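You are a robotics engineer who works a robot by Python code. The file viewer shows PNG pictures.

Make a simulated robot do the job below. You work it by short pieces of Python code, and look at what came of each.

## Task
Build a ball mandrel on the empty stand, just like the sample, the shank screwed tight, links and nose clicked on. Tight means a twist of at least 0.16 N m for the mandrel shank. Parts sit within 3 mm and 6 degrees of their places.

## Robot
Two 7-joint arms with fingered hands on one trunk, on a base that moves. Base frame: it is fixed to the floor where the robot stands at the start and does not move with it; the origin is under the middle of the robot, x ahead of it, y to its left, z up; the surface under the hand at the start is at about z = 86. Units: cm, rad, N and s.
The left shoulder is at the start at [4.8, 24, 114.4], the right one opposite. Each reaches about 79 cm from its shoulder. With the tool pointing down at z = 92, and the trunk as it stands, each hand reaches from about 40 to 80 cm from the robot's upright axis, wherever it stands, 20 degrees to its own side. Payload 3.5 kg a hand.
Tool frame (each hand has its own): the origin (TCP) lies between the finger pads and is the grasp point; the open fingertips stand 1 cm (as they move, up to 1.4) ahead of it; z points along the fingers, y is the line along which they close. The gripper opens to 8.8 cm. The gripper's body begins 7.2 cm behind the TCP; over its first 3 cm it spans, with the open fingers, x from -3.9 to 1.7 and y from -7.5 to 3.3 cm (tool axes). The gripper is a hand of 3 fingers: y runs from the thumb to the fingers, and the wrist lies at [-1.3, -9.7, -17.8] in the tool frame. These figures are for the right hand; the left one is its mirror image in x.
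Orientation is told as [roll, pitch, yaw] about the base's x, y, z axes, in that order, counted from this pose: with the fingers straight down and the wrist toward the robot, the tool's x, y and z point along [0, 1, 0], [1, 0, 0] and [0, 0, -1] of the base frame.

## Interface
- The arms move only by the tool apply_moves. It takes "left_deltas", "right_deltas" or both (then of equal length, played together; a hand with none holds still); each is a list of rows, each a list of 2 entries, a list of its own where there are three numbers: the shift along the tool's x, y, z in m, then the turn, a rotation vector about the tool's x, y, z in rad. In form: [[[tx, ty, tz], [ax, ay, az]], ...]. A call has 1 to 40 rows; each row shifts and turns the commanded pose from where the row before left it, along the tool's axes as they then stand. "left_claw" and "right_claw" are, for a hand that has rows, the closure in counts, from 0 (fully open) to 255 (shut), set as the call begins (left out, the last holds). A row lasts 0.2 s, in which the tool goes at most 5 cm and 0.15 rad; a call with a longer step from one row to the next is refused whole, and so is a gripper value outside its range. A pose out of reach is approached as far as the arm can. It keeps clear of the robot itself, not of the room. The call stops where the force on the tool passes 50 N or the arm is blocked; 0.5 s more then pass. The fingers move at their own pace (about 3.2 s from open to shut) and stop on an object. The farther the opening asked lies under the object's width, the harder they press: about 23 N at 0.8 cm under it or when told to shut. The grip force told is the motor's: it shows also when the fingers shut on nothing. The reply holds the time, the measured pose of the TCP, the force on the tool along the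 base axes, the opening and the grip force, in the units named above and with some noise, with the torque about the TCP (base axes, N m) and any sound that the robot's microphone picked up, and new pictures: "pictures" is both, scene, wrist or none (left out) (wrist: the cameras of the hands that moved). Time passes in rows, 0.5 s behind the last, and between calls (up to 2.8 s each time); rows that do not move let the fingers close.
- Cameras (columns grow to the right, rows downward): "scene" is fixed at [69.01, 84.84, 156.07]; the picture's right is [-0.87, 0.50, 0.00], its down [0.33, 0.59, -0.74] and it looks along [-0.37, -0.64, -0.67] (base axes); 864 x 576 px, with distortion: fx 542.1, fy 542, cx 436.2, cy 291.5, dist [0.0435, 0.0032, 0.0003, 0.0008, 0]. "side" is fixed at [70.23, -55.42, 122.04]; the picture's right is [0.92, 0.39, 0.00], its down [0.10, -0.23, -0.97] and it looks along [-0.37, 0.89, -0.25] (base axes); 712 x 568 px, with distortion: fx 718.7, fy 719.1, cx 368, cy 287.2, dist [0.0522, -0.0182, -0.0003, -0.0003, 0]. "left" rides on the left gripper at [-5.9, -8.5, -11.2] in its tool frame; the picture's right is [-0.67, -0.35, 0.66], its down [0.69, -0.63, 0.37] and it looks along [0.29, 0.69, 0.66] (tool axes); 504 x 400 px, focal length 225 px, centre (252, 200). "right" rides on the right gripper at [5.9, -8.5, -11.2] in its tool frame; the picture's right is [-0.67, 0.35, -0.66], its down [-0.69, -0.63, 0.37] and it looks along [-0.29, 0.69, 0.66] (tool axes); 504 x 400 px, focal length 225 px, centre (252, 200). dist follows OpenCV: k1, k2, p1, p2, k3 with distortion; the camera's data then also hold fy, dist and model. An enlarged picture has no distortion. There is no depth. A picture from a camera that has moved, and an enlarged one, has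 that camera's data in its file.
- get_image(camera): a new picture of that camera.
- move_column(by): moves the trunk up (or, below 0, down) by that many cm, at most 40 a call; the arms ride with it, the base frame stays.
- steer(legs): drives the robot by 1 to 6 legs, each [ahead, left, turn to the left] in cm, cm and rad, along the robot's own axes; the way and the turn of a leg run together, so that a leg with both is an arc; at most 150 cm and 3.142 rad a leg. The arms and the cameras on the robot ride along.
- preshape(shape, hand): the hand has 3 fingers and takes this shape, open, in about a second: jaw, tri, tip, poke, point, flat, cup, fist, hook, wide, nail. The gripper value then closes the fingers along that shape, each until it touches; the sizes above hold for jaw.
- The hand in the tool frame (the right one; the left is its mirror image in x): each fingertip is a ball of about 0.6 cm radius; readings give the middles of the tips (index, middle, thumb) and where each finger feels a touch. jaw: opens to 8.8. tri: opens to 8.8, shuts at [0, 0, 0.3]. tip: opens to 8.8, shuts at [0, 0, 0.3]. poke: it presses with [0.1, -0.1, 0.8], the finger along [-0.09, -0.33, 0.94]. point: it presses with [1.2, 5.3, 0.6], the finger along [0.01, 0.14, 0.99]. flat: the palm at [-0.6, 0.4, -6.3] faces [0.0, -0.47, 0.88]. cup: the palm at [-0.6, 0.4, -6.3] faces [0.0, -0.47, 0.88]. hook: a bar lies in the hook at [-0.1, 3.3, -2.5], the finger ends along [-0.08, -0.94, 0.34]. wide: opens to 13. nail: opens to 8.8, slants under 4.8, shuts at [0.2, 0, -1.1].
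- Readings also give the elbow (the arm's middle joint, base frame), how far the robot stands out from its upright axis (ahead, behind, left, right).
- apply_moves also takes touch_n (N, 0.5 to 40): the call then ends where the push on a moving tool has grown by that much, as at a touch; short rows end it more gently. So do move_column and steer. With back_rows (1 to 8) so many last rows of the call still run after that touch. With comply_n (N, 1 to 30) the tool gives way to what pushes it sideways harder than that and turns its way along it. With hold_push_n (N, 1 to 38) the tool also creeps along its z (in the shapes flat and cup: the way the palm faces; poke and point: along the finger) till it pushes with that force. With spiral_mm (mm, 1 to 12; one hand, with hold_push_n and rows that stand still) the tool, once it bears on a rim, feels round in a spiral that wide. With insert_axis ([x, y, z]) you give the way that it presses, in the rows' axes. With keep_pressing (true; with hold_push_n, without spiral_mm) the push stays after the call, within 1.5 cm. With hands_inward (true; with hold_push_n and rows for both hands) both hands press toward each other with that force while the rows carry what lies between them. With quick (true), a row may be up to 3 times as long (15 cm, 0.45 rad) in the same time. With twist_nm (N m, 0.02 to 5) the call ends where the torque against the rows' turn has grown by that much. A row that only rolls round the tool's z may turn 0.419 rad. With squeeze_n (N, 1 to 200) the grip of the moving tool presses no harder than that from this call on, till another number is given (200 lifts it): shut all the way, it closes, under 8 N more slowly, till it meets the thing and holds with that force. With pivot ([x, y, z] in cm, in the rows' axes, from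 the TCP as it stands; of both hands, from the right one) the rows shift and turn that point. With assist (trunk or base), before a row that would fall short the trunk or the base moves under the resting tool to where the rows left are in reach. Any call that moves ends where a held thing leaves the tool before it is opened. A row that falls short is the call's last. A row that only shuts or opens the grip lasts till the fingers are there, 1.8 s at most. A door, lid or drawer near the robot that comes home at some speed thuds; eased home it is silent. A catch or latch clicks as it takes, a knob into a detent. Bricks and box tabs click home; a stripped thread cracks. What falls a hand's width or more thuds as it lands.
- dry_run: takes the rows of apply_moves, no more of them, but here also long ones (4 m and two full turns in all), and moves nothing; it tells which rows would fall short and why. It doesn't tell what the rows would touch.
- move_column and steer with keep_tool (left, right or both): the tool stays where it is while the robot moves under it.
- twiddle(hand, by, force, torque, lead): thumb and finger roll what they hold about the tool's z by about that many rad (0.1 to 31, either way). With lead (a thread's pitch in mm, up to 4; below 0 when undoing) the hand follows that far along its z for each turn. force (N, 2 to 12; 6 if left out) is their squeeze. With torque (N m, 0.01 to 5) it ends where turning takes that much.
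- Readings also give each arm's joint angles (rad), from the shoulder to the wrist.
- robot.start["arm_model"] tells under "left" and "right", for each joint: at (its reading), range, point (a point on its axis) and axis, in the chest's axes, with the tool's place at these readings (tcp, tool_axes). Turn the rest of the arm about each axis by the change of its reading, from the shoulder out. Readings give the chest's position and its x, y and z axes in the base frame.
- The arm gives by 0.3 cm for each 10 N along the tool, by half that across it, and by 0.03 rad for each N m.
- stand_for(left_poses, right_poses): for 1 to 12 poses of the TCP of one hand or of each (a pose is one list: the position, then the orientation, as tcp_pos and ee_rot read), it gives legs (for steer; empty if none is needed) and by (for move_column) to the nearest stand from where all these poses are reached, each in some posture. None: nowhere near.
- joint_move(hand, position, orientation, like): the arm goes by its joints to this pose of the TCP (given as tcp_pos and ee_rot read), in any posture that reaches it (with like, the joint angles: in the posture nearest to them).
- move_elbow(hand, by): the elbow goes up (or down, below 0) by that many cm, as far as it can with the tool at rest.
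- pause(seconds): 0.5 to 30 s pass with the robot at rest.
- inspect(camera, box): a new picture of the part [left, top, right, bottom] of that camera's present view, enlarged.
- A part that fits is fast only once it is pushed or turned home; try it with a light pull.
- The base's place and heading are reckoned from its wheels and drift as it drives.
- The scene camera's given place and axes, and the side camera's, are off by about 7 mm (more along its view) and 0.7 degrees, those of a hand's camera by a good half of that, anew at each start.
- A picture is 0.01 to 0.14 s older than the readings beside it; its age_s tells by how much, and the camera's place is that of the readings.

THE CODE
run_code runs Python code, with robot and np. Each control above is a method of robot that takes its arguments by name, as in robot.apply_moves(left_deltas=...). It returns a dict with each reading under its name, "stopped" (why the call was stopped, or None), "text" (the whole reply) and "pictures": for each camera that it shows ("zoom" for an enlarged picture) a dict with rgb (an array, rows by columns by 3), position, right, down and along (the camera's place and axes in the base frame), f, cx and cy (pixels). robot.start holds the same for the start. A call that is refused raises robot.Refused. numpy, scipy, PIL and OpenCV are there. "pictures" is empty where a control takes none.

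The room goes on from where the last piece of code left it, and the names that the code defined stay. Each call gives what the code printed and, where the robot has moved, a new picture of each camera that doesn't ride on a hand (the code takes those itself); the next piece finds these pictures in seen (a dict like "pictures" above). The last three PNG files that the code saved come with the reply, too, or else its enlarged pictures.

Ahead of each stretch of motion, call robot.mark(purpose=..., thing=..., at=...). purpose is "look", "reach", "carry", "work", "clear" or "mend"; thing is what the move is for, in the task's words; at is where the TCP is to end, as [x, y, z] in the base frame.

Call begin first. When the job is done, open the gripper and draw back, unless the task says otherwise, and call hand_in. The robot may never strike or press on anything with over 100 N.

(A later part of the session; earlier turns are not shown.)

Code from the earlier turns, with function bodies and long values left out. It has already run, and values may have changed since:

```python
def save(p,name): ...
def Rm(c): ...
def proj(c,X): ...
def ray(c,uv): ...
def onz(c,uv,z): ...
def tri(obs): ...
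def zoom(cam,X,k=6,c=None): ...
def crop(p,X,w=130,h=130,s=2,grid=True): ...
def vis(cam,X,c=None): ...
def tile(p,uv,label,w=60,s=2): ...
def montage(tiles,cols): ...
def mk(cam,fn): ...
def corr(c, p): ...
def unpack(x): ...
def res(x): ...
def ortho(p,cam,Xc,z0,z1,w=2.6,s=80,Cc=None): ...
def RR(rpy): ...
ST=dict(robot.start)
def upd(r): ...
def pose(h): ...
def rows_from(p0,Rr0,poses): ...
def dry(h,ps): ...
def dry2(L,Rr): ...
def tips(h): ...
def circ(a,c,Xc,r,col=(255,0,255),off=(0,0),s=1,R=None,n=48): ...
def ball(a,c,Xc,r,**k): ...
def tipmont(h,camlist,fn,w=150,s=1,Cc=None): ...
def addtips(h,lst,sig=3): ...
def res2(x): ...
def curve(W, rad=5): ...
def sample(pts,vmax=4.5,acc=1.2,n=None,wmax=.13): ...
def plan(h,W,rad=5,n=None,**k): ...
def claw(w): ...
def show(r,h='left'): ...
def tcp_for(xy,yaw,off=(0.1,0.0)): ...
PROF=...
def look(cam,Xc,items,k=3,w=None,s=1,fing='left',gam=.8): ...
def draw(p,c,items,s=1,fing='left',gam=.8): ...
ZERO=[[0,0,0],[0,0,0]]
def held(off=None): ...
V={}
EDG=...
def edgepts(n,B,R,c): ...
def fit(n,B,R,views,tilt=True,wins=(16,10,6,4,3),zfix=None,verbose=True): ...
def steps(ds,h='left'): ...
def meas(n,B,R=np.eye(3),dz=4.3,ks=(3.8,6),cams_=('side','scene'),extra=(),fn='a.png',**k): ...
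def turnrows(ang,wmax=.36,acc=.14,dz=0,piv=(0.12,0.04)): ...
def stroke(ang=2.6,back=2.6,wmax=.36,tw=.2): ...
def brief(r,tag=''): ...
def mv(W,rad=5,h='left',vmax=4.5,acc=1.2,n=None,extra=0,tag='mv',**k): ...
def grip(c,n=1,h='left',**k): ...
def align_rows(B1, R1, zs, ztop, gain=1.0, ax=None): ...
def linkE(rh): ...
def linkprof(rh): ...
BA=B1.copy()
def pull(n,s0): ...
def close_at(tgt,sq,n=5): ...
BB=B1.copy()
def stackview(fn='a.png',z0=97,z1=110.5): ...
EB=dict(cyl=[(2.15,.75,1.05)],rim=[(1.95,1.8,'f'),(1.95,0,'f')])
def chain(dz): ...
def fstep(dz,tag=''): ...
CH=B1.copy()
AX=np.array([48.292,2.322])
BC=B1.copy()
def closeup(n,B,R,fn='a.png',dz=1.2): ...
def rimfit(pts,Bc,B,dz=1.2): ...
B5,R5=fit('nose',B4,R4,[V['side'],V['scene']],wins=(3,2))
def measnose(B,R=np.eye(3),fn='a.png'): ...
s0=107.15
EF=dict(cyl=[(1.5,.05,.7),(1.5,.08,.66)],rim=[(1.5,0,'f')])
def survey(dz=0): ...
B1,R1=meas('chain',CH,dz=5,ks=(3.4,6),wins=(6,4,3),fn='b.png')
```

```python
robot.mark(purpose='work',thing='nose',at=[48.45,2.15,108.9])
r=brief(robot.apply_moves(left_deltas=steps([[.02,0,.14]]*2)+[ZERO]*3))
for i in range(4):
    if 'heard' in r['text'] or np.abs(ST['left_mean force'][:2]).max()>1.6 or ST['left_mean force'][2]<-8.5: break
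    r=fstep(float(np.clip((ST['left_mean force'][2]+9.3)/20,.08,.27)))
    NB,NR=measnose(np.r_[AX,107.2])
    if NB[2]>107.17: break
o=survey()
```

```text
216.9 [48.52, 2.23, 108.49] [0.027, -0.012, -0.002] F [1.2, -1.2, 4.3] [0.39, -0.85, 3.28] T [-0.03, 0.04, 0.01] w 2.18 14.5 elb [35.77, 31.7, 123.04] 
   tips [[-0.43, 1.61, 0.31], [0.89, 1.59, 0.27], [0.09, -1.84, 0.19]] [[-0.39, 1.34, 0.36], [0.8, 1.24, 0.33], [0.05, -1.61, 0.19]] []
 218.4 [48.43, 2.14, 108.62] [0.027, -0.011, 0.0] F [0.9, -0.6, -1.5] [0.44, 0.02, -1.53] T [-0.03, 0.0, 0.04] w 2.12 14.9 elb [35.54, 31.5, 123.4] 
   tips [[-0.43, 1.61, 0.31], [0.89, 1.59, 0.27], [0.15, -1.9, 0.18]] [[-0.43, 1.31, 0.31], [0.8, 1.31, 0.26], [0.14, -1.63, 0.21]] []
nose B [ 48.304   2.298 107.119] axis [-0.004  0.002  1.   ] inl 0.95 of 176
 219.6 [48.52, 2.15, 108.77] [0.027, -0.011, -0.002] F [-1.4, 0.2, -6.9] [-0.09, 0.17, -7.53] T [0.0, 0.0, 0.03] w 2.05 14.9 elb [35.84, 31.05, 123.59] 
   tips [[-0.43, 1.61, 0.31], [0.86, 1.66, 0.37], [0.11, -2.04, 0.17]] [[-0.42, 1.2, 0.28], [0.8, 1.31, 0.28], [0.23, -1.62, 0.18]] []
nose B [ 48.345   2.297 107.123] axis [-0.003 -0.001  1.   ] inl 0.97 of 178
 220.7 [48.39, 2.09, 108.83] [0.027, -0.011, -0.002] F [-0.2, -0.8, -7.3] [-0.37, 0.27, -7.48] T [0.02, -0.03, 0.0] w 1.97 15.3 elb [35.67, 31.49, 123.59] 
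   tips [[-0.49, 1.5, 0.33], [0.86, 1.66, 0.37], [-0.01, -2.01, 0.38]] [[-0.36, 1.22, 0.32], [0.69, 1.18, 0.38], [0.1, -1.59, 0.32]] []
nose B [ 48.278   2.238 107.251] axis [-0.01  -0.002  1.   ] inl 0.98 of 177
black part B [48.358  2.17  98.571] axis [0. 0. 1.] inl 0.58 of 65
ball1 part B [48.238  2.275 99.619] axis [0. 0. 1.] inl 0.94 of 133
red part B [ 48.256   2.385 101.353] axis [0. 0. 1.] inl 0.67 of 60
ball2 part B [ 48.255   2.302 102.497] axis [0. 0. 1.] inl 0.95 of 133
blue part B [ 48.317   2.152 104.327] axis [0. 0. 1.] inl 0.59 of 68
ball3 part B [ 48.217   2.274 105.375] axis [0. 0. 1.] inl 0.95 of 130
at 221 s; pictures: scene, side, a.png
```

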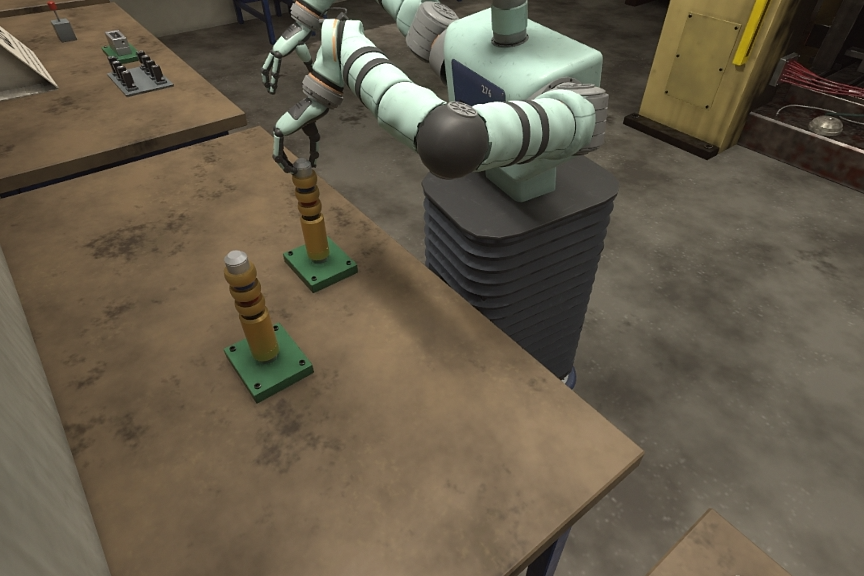

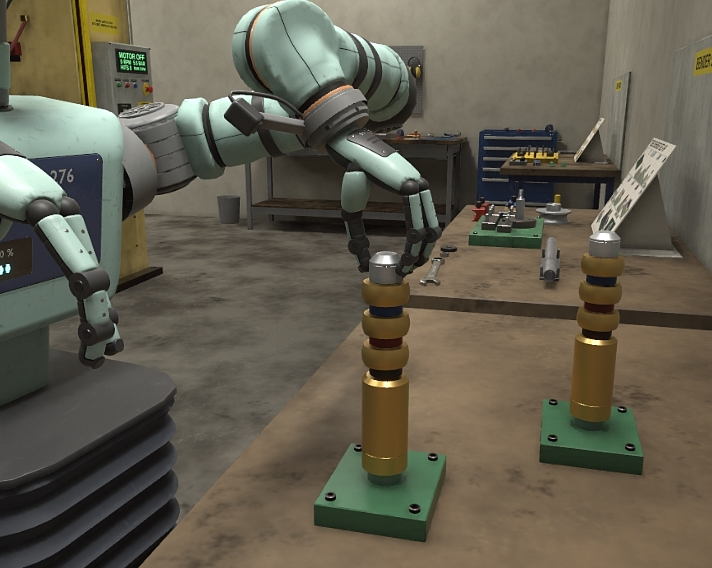

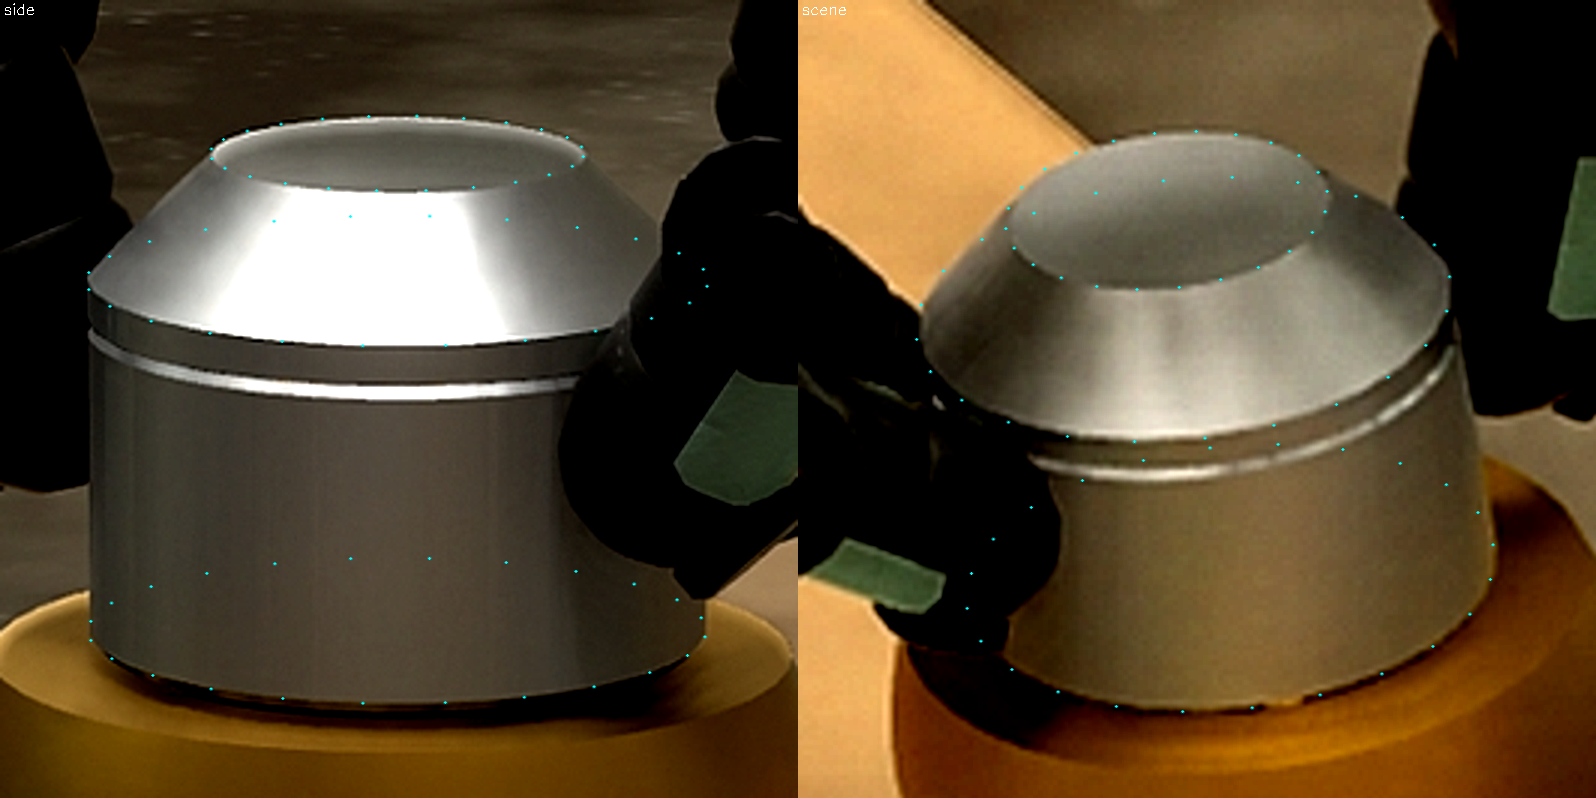

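```python
EDG['chain']=dict(cyl=[(1.5,.05,.7),(1.5,2.93,3.55),(1.5,5.8,6.45),(1.5,8.68,10.2)],rim=[(1.5,0,'f'),(1.5,2.877,'f'),(1.5,5.752,'f'),(1.5,8.572+.061,'f'),(1.5,8.572+1.797,'f'),(.9,8.572+2.42,'a')]); PROF['chain']=[(r_,z) for r_,z,m in EDG['chain']['rim']]
s0=98.55
p_,R_=pose('left')
robot.mark(purpose='mend',thing='black link',at=[*map(float,p_+[0,0,2.8])])
r=brief(robot.apply_moves(left_deltas=steps([[0,.01,z] for z in (.25,.55,.75,.7,.4,.15)]),squeeze_n=18))
o=chain(.13+ST['left_tcp_pos'][2]-p_[2]); dz=o[0][2]-BA[2]
B1,R1=meas('chain',np.r_[o[0][:2]+[.05,0],98.555+dz],dz=4,ks=(3.0,6),wins=(12,8,6,4,3))
```

```text
222.2 [48.56, 2.14, 111.85] [0.027, -0.011, -0.002] F [0.1, 0.6, -7.8]  T [0.0, -0.05, 0.01] w 1.9 17.5 elb [35.38, 31.11, 125.57] 
   tips [[-0.66, 1.51, 0.34], [0.86, 1.66, 0.37], [0.0, -1.9, 0.27]] [[-0.4, 1.16, 0.22], [0.63, 1.18, 0.42], [-0.01, -1.6, 0.17]] []
part B [ 48.319   2.228 102.606] axis [0. 0. 1.] inl 0.94 of 134
part B [ 48.333   2.287 105.486] axis [0. 0. 1.] inl 0.95 of 135
chain B [ 48.407   2.185 101.654] axis [-0.009  0.006  1.   ] inl 0.86 of 354
at 223 s; pictures: scene, side, a.png
```

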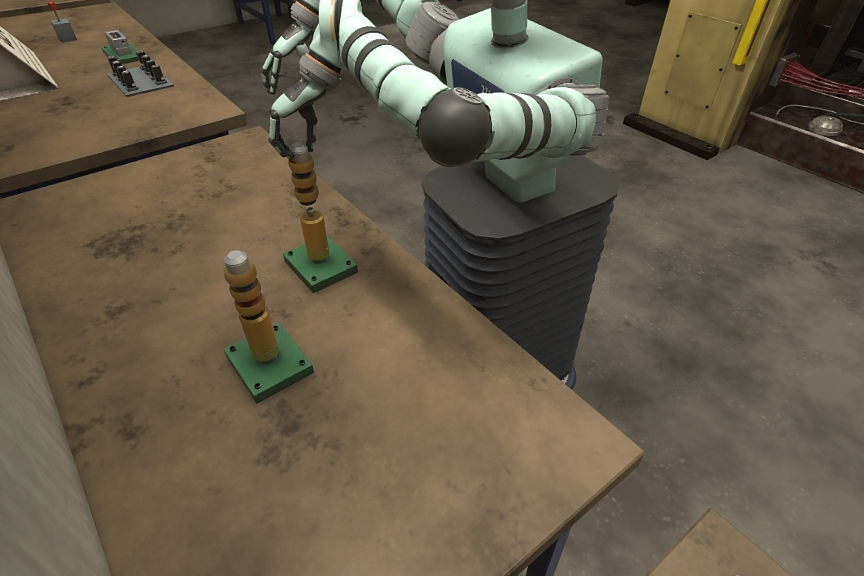

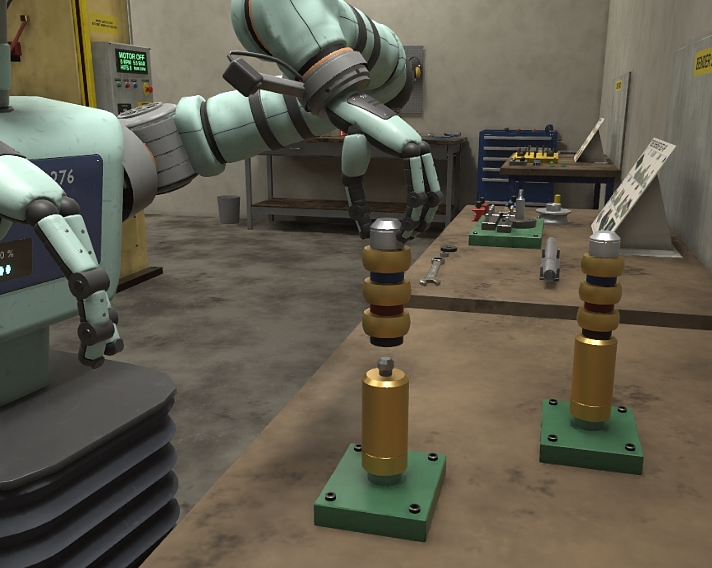

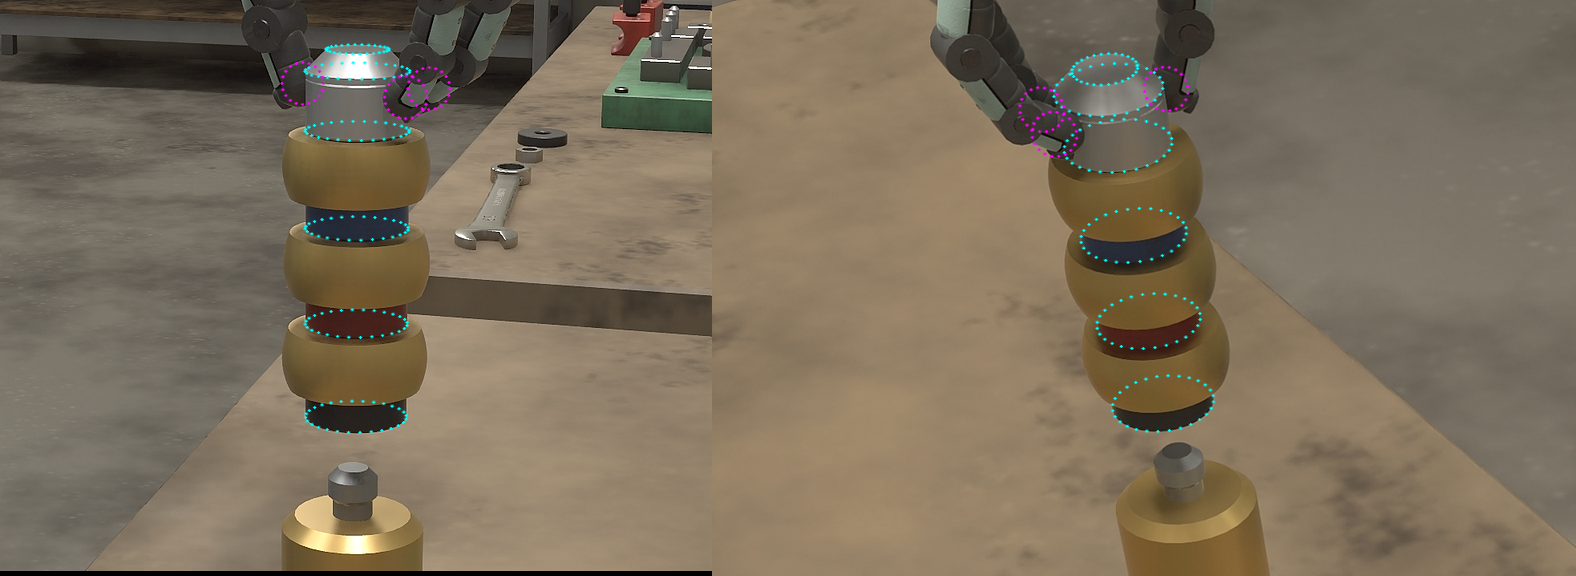

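```python
AXC=np.array([48.29,2.308])
robot.mark(purpose='mend',thing='black link',at=[48.45,2.15,108.6])
r=brief(robot.apply_moves(left_deltas=align_rows(B1,R1,s0+np.r_[1.7,1.3,.9,.55,.3,.15],s0+2.1,ax=AXC,gain=1)+[ZERO]*2))
B1,R1=meas('chain',np.r_[AXC,98.555+ST['left_tcp_pos'][2]-108.72],dz=5,ks=(3.4,6),wins=(12,8,6,4,3))
print('grip level',B1+9.8*R1[:,2])
NB,NR=measnose(B1+8.572*R1[:,2],fn='b.png')
```

```text
224.7 [48.48, 2.13, 108.82] [0.03, -0.001, -0.001] F [-0.9, -1.1, -8.0] [-0.37, -0.04, -7.62] T [0.0, 0.0, 0.01] w 1.94 17.4 elb [35.9, 31.2, 123.38] 
   tips [[-0.63, 1.55, 0.39], [0.9, 1.49, 0.28], [-0.16, -1.85, 0.21]] [[-0.47, 1.24, 0.29], [0.84, 1.27, 0.35], [0.04, -1.58, 0.16]] []
chain B [48.288  2.289 98.705] axis [ 0.003 -0.007  1.   ] inl 0.91 of 349
grip level [ 48.322   2.222 108.504]
nose B [ 48.334   2.227 107.273] axis [ 0.001 -0.003  1.   ] inl 0.96 of 182
at 225 s; pictures: scene, side, a.png, b.png
```

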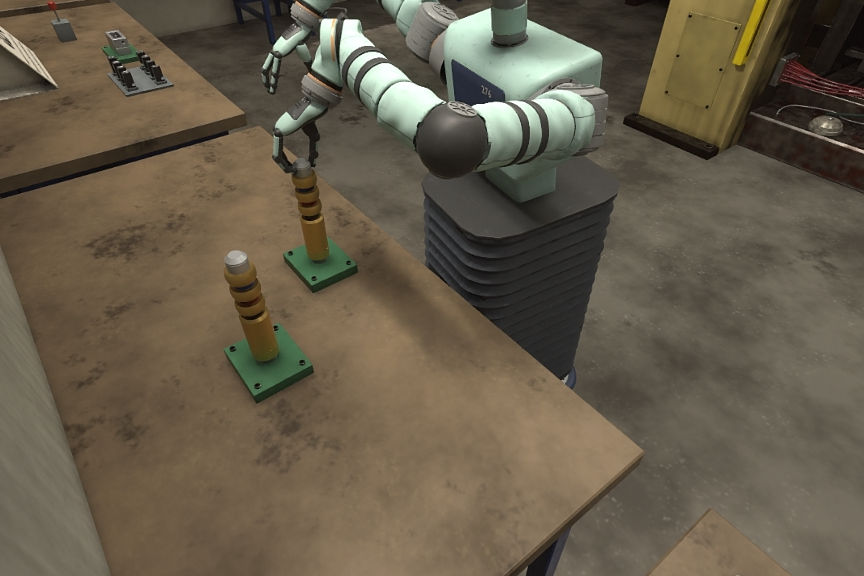

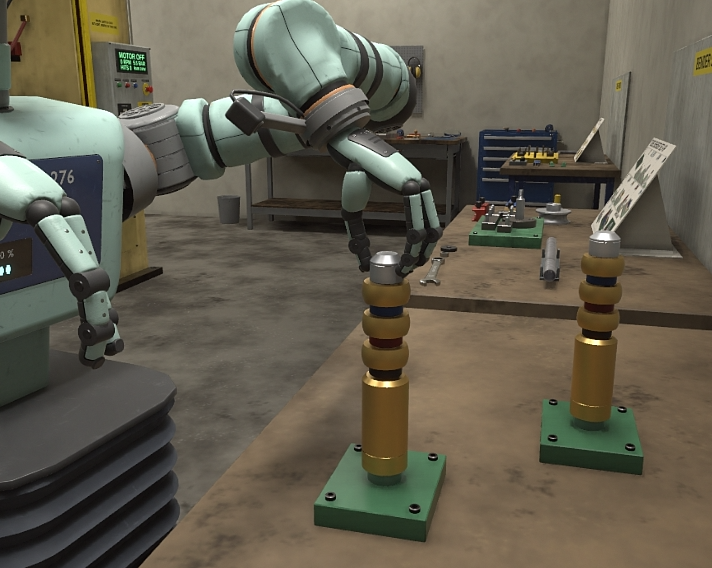

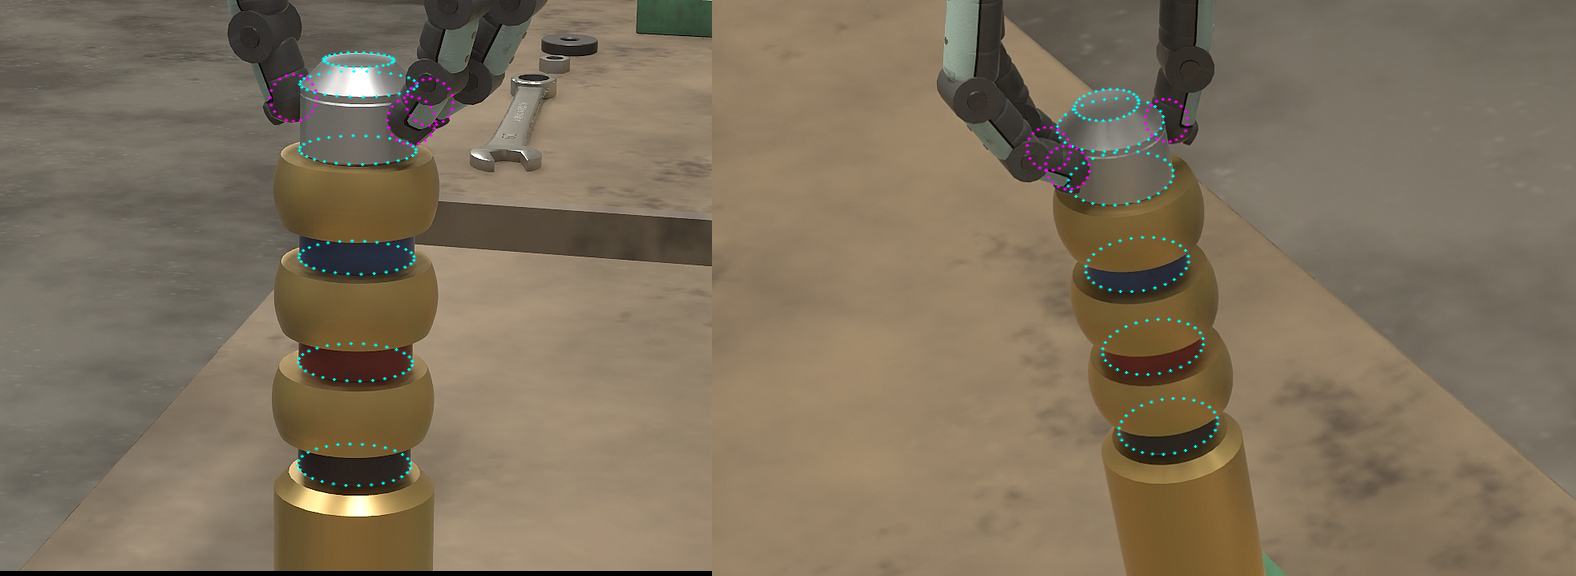

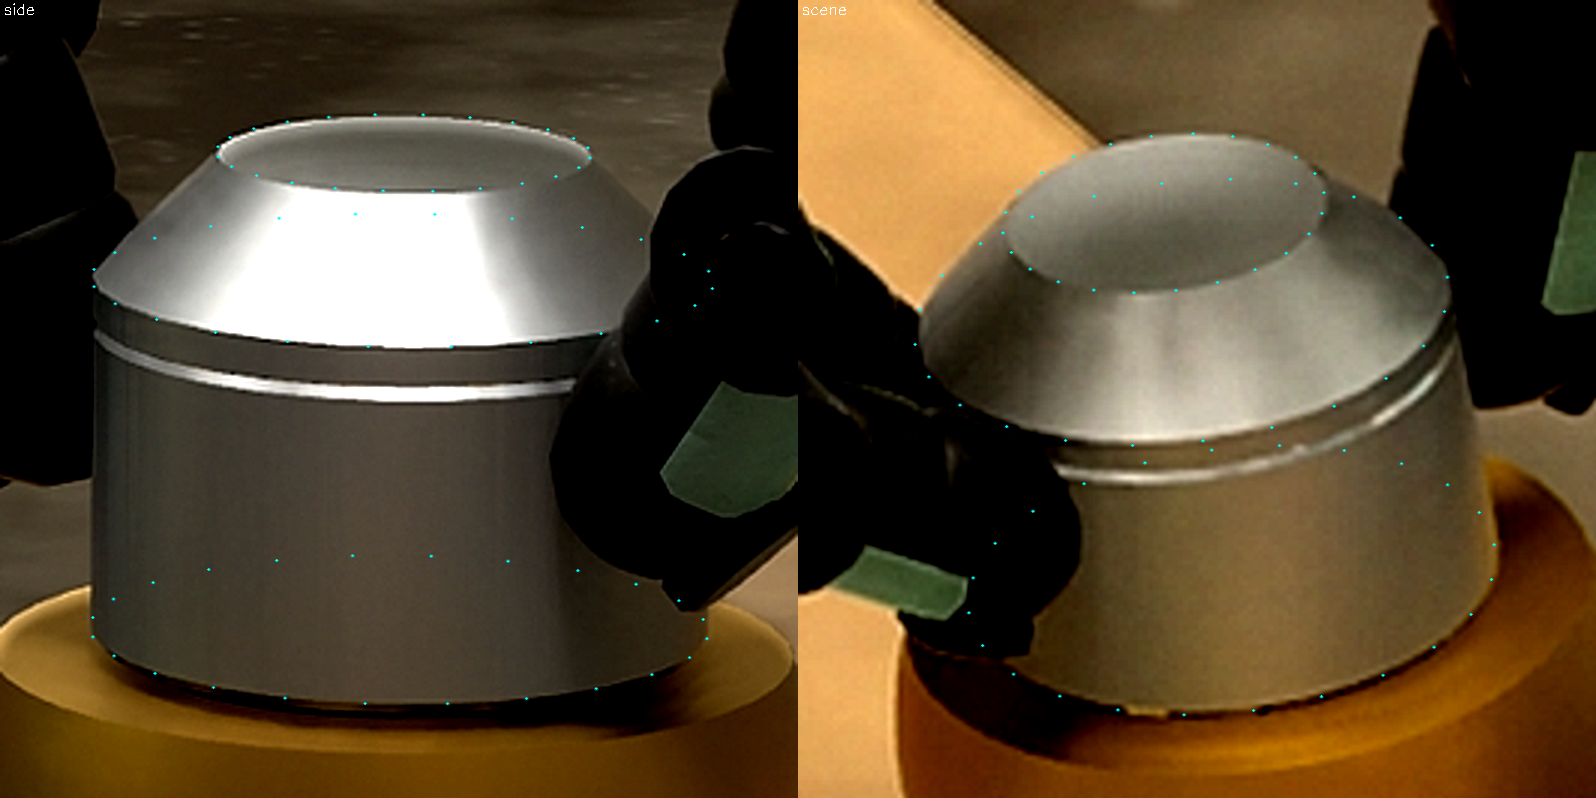

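```python
TN=np.array([48.30,2.318])
for i in range(5):
    e=TN-NB[:2]; d=np.r_[np.clip(e*.65,-.07,.07),-.17 if i==0 else -.13]
    r=brief(robot.apply_moves(left_deltas=steps([d/2,d/2])+[ZERO]*2))
    NB,NR=measnose(np.r_[TN,107.19],fn='b.png')
    if 'heard' in r['text'] or NB[2]<107.15 or np.abs(ST['left_mean force'][:2]).max()>1.3 or np.linalg.norm(TN-NB[:2])>.1: break
B1,R1=meas('chain',np.r_[AXC,NB[2]-8.572],dz=5,ks=(3.4,6),wins=(6,4,3))
```

```text
225.6 [48.42, 2.18, 108.74] [0.03, -0.001, -0.001] F [0.5, 1.8, -5.1] [0.39, -0.21, -5.04] T [-0.02, -0.02, 0.02] w 1.97 18.1 elb [35.6, 31.5, 123.6] 
   tips [[-0.69, 1.57, 0.32], [0.9, 1.49, 0.28], [-0.16, -1.85, 0.21]] [[-0.46, 1.24, 0.37], [0.82, 1.23, 0.25], [0.02, -1.58, 0.17]] []
nose B [ 48.275   2.296 107.23 ] axis [-0.004  0.003  1.   ] inl 0.95 of 183
 226.5 [48.42, 2.22, 108.6] [0.03, -0.001, -0.001] F [-0.1, 0.1, -3.2] [0.1, 0.09, -2.62] T [-0.02, -0.01, -0.06] w 1.99 17.9 elb [35.64, 31.68, 123.26] 
   tips [[-0.43, 1.53, 0.36], [1.0, 1.44, 0.35], [-0.16, -1.85, 0.21]] [[-0.36, 1.29, 0.37], [0.83, 1.19, 0.26], [0.01, -1.64, 0.14]] []
nose B [ 48.259   2.359 107.191] axis [-0.004  0.012  1.   ] inl 0.97 of 180
 227.4 [48.5, 2.24, 108.54] [0.03, -0.001, 0.001] F [0.9, -0.5, -2.2] [0.85, -0.49, -1.69] T [-0.03, -0.01, 0.05] w 2.01 17.8 elb [35.64, 31.68, 123.26] 
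   tips [[-0.53, 1.57, 0.32], [0.81, 1.48, 0.26], [-0.16, -1.85, 0.21]] [[-0.37, 1.28, 0.27], [0.73, 1.2, 0.36], [0.0, -1.58, 0.19]] []
nose B [ 48.261   2.318 107.126] axis [-0.008  0.003  1.   ] inl 0.97 of 179
chain B [48.294  2.306 98.554] axis [-0.006  0.002  1.   ] inl 0.90 of 347
at 227 s; pictures: scene, side, b.png, a.png
```

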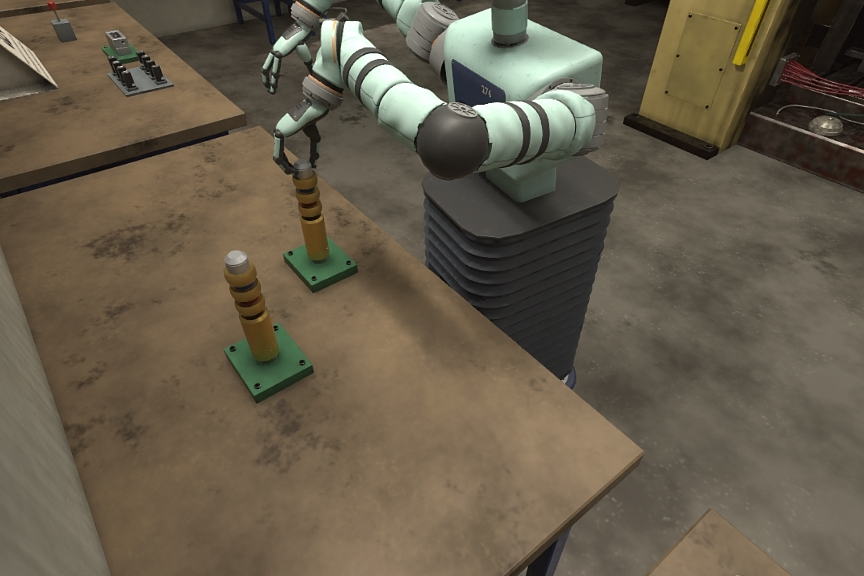

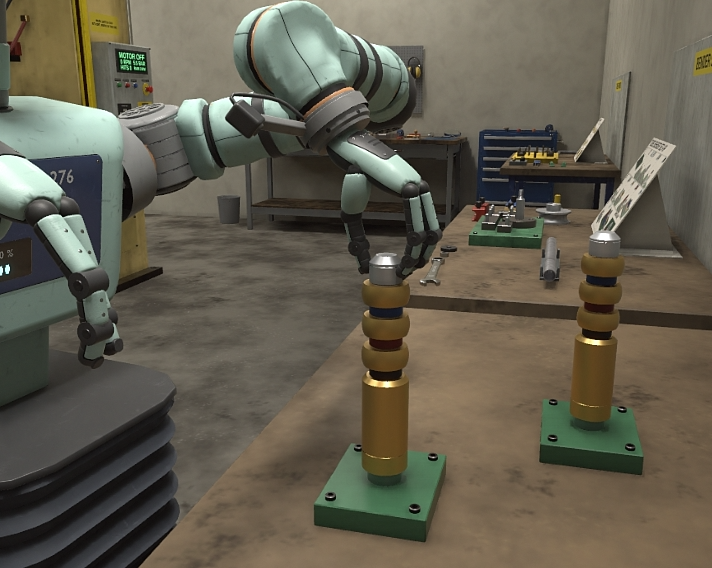

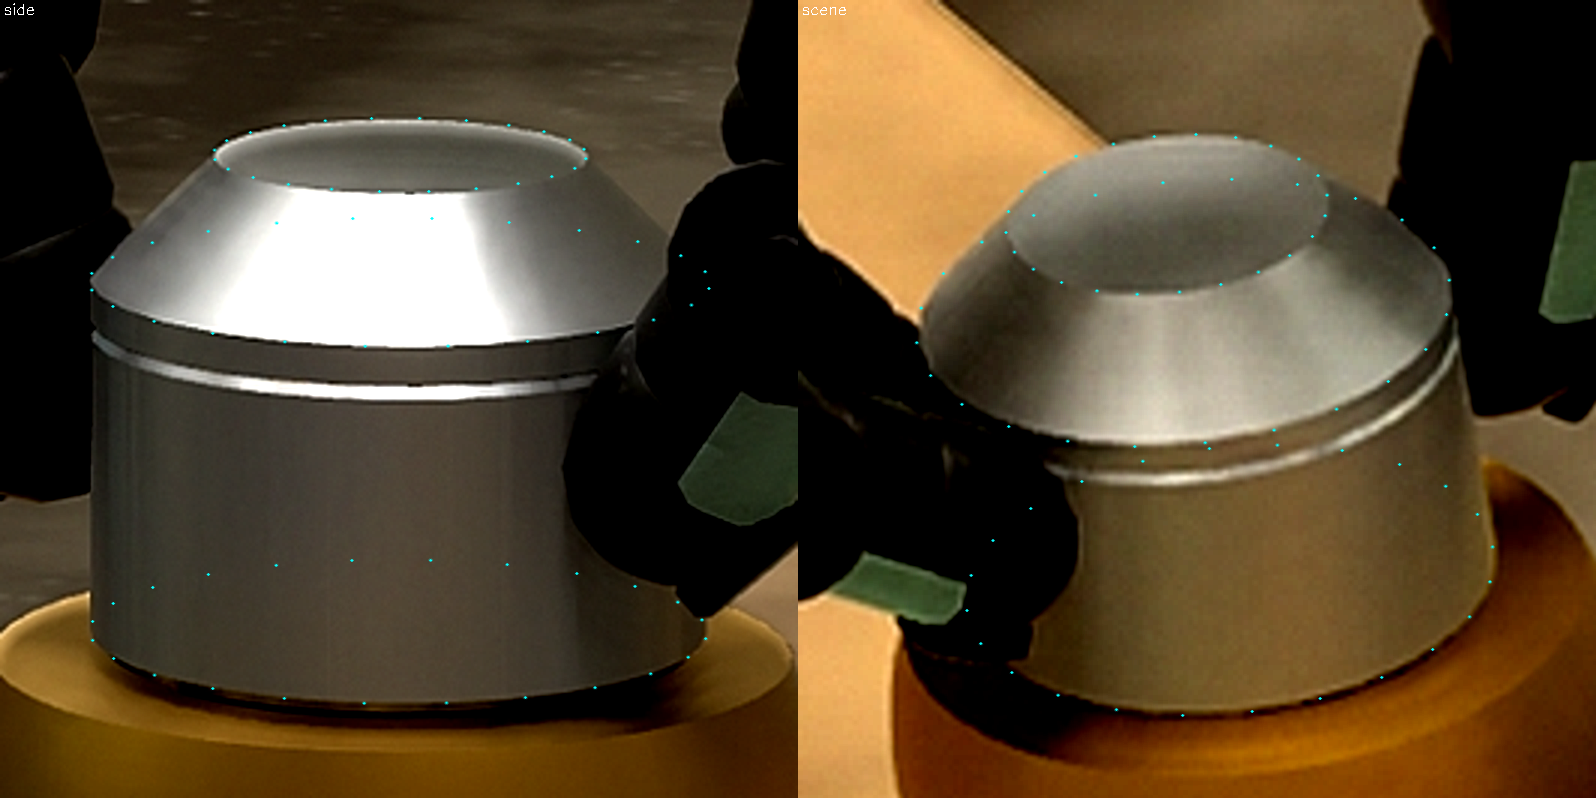

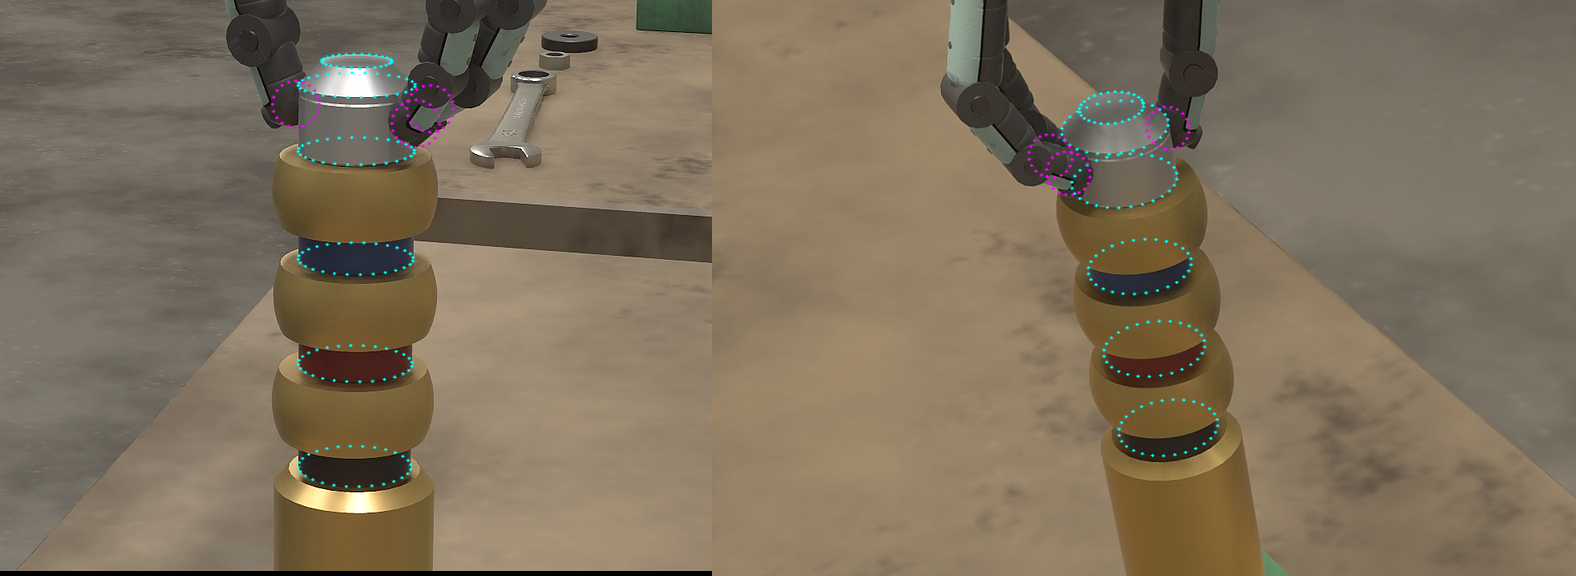

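```python
for i in range(2):
    r=fstep(-.15)
    NB,NR=measnose(np.r_[TN,107.15],fn='b.png')
    if 'heard' in r['text'] or np.abs(ST['left_mean force'][:2]).max()>1.3: break
```

```text
228.8 [48.53, 2.21, 108.5] [0.03, -0.001, 0.001] F [1.3, -0.3, 2.3] [0.42, -0.55, 1.45] T [-0.01, -0.01, 0.02] w 2.02 18.2 elb [35.62, 31.09, 123.45] 
   tips [[-0.43, 1.53, 0.31], [0.81, 1.48, 0.26], [-0.01, -1.9, 0.19]] [[-0.46, 1.32, 0.28], [0.65, 1.18, 0.29], [-0.01, -1.56, 0.23]] []
nose B [ 48.301   2.305 107.12 ] axis [-0.004  0.003  1.   ] inl 0.96 of 182
 229.8 [48.46, 2.17, 108.58] [0.03, -0.002, 0.001] F [1.6, -1.0, 5.4] [0.74, -0.84, 4.58] T [-0.01, 0.0, 0.02] w 2.03 18.0 elb [35.62, 31.09, 123.45] 
   tips [[-0.43, 1.53, 0.31], [0.81, 1.48, 0.26], [-0.01, -1.9, 0.19]] [[-0.43, 1.27, 0.34], [0.73, 1.14, 0.27], [-0.04, -1.61, 0.14]] []
nose B [ 48.271   2.304 107.12 ] axis [-0.008  0.003  1.   ] inl 0.97 of 180
at 230 s; pictures: scene, side, b.png
```

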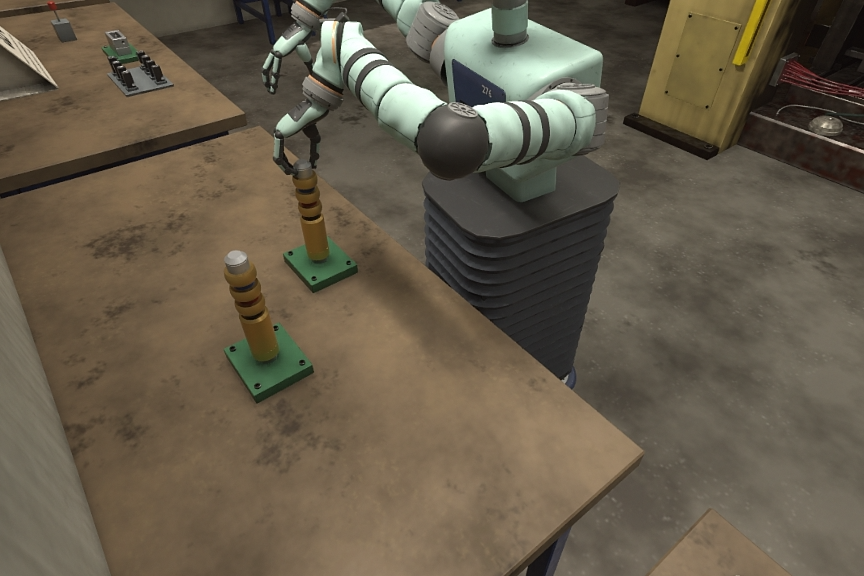

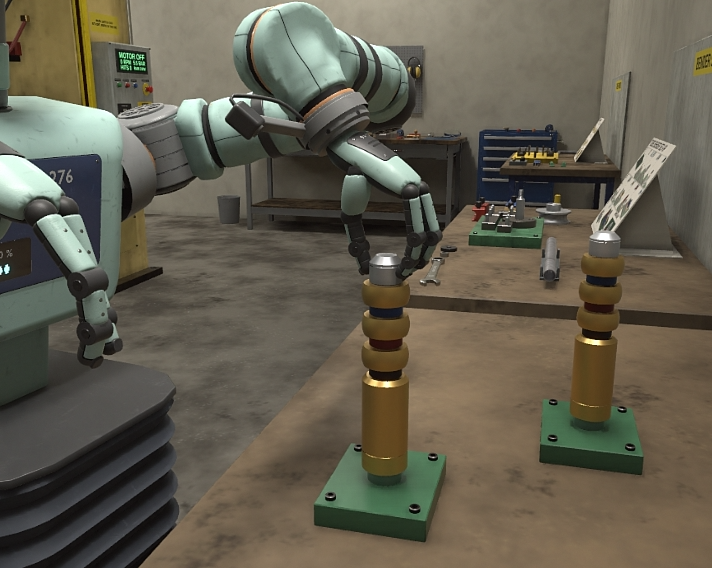

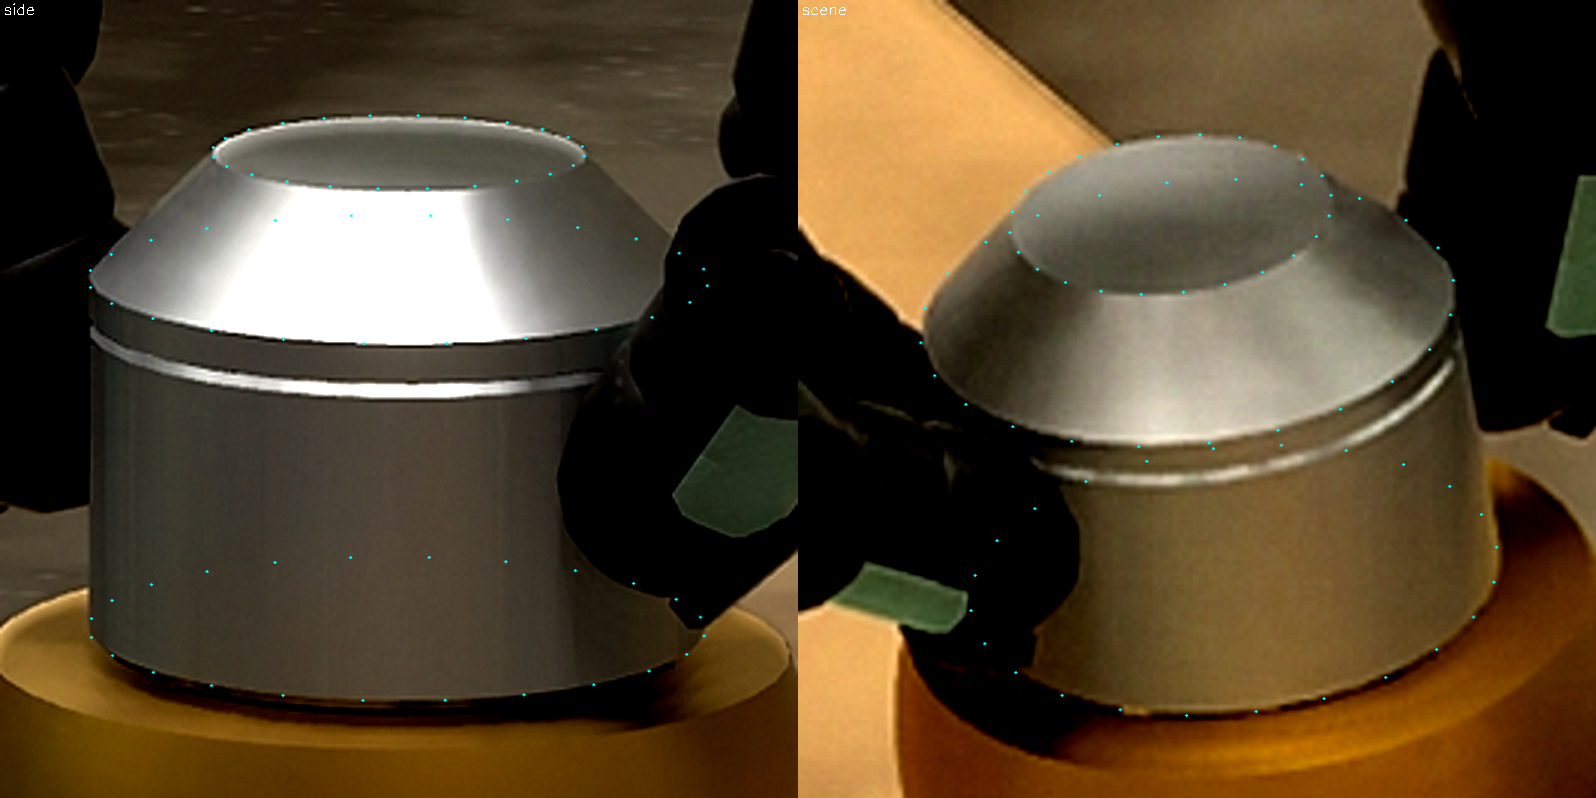

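```python
r=brief(robot.apply_moves(left_deltas=steps([[0,0,.19]]*2)+[ZERO]*2))
r=fstep(float((ST['left_mean force'][2]+9.5)/21))
NB,NR=measnose(np.r_[TN,107.19],fn='b.png')
```

```text
230.7 [48.57, 2.23, 108.6] [0.03, -0.001, 0.001] F [-1.3, -1.5, -2.8] [0.17, -0.96, -2.14] T [-0.02, 0.02, 0.03] w 2.03 17.9 elb [35.58, 31.24, 123.51] 
   tips [[-0.43, 1.53, 0.31], [0.85, 1.59, 0.23], [0.15, -1.91, 0.23]] [[-0.4, 1.18, 0.37], [0.77, 1.23, 0.37], [0.11, -1.59, 0.17]] []
 231.8 [48.54, 2.23, 108.94] [0.03, -0.001, -0.001] F [0.5, 0.1, -6.9] [-0.36, -0.25, -7.67] T [-0.04, 0.0, -0.02] w 2.05 18.2 elb [35.57, 31.17, 123.51] 
   tips [[-0.43, 1.53, 0.31], [0.85, 1.59, 0.23], [0.15, -1.91, 0.23]] [[-0.42, 1.2, 0.29], [0.8, 1.29, 0.31], [0.18, -1.64, 0.16]] []
nose B [ 48.328   2.346 107.32 ] axis [-0.005  0.005  1.   ] inl 0.95 of 179
at 232 s; pictures: scene, side, b.png
```

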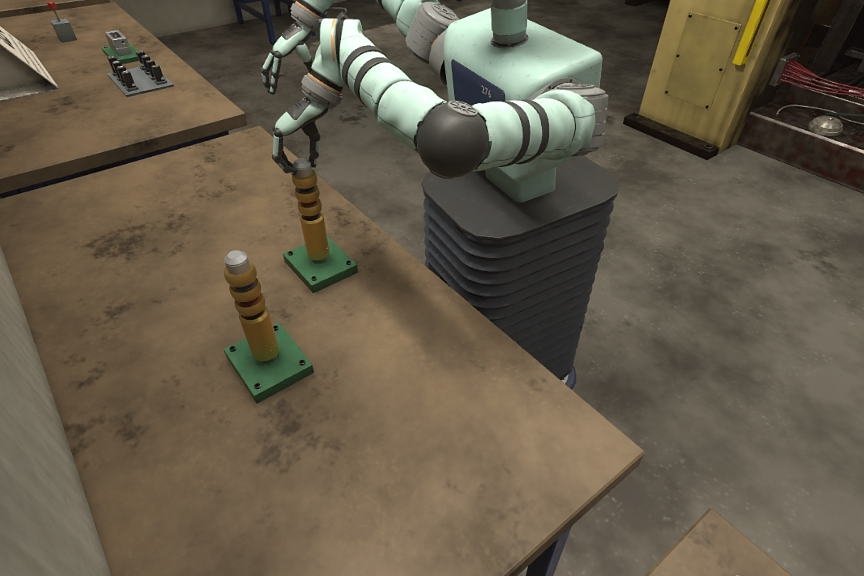

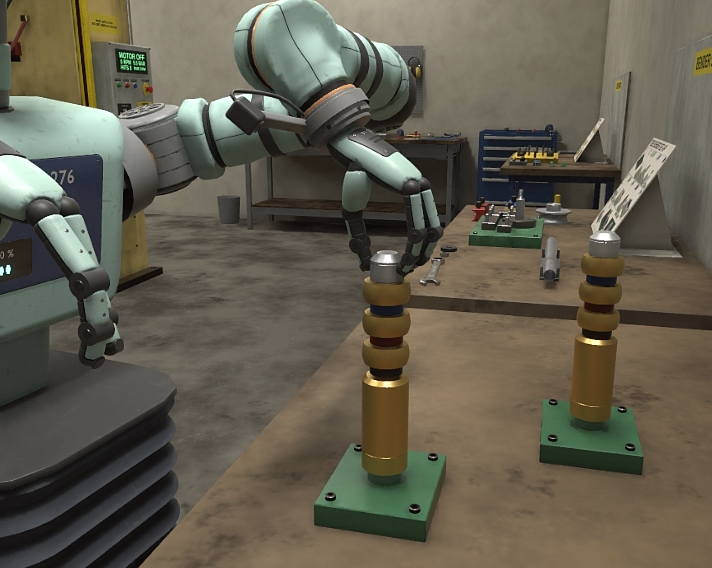

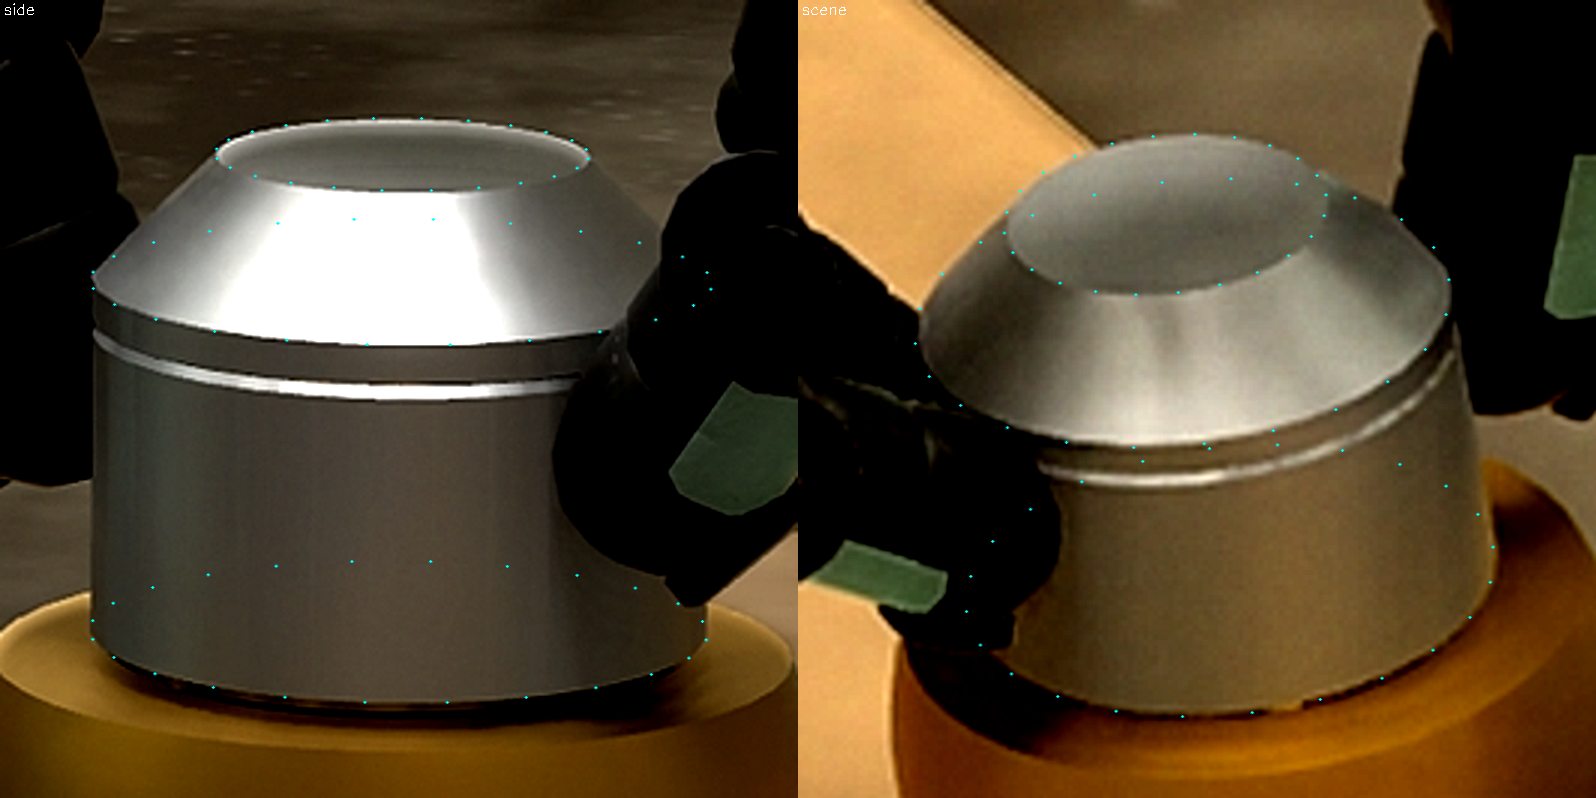

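```python
p_,R_=pose('left')
robot.mark(purpose='mend',thing='black link',at=[*map(float,p_+[0,0,2.7])])
r=brief(robot.apply_moves(left_deltas=steps([[0,0,z] for z in (.25,.55,.7,.65,.4,.15)])))
o=chain(.2+ST['left_tcp_pos'][2]-p_[2]); dz=o[0][2]-BA[2]
B1,R1=meas('chain',np.r_[o[0][:2]+[.05,0],98.555+dz],dz=4,ks=(3.0,6),wins=(12,8,6,4,3),fn='c.png')
assert np.linalg.norm(B1[:2]-AXC)<.4 and R1[2,2]>.999
robot.mark(purpose='mend',thing='black link',at=[48.45,2.2,108.8])
r=brief(robot.apply_moves(left_deltas=align_rows(B1,R1,s0+np.r_[1.7,1.3,.9,.55,.32,.2],s0+2.1,ax=AXC+[0,.03],gain=1)+[ZERO]*2))
B1,R1=meas('chain',np.r_[AXC,98.555+ST['left_tcp_pos'][2]-108.7],dz=5,ks=(3.4,6),wins=(12,8,6,4,3))
print('grip level',B1+9.8*R1[:,2])
NB,NR=measnose(B1+8.572*R1[:,2],fn='b.png')
```

```text
233.6 [48.55, 2.04, 111.48] [0.03, -0.001, -0.001] F [-0.6, 0.1, -8.5]  T [-0.02, 0.03, 0.05] w 2.05 18.1 elb [35.28, 30.99, 124.77] 
   tips [[-0.43, 1.53, 0.31], [0.85, 1.59, 0.23], [0.08, -1.99, 0.12]] [[-0.42, 1.21, 0.26], [0.75, 1.35, 0.34], [0.1, -1.56, 0.21]] []
part B [ 48.273   2.391 102.353] axis [0. 0. 1.] inl 0.92 of 133
part B [ 48.294   2.417 105.226] axis [0. 0. 1.] inl 0.95 of 135
chain B [ 48.344   2.391 101.405] axis [-0.005 -0.004  1.   ] inl 0.87 of 352
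 235.9 [48.47, 2.07, 108.86] [0.024, 0.005, -0.002] F [0.7, 0.2, -8.1] [0.08, -0.22, -7.48] T [0.01, -0.01, 0.01] w 2.05 17.6 elb [35.9, 31.69, 123.5] 
   tips [[-0.45, 1.55, 0.26], [0.85, 1.59, 0.23], [0.08, -1.99, 0.12]] [[-0.41, 1.19, 0.27], [0.73, 1.33, 0.3], [0.14, -1.58, 0.25]] []
chain B [48.27   2.288 98.696] axis [0.002 0.003 1.   ] inl 0.89 of 346
grip level [ 48.292   2.319 108.496]
nose B [ 48.306   2.301 107.269] axis [0.    0.008 1.   ] inl 0.95 of 176
at 236 s; pictures: scene, side, c.png, a.png, b.png
```

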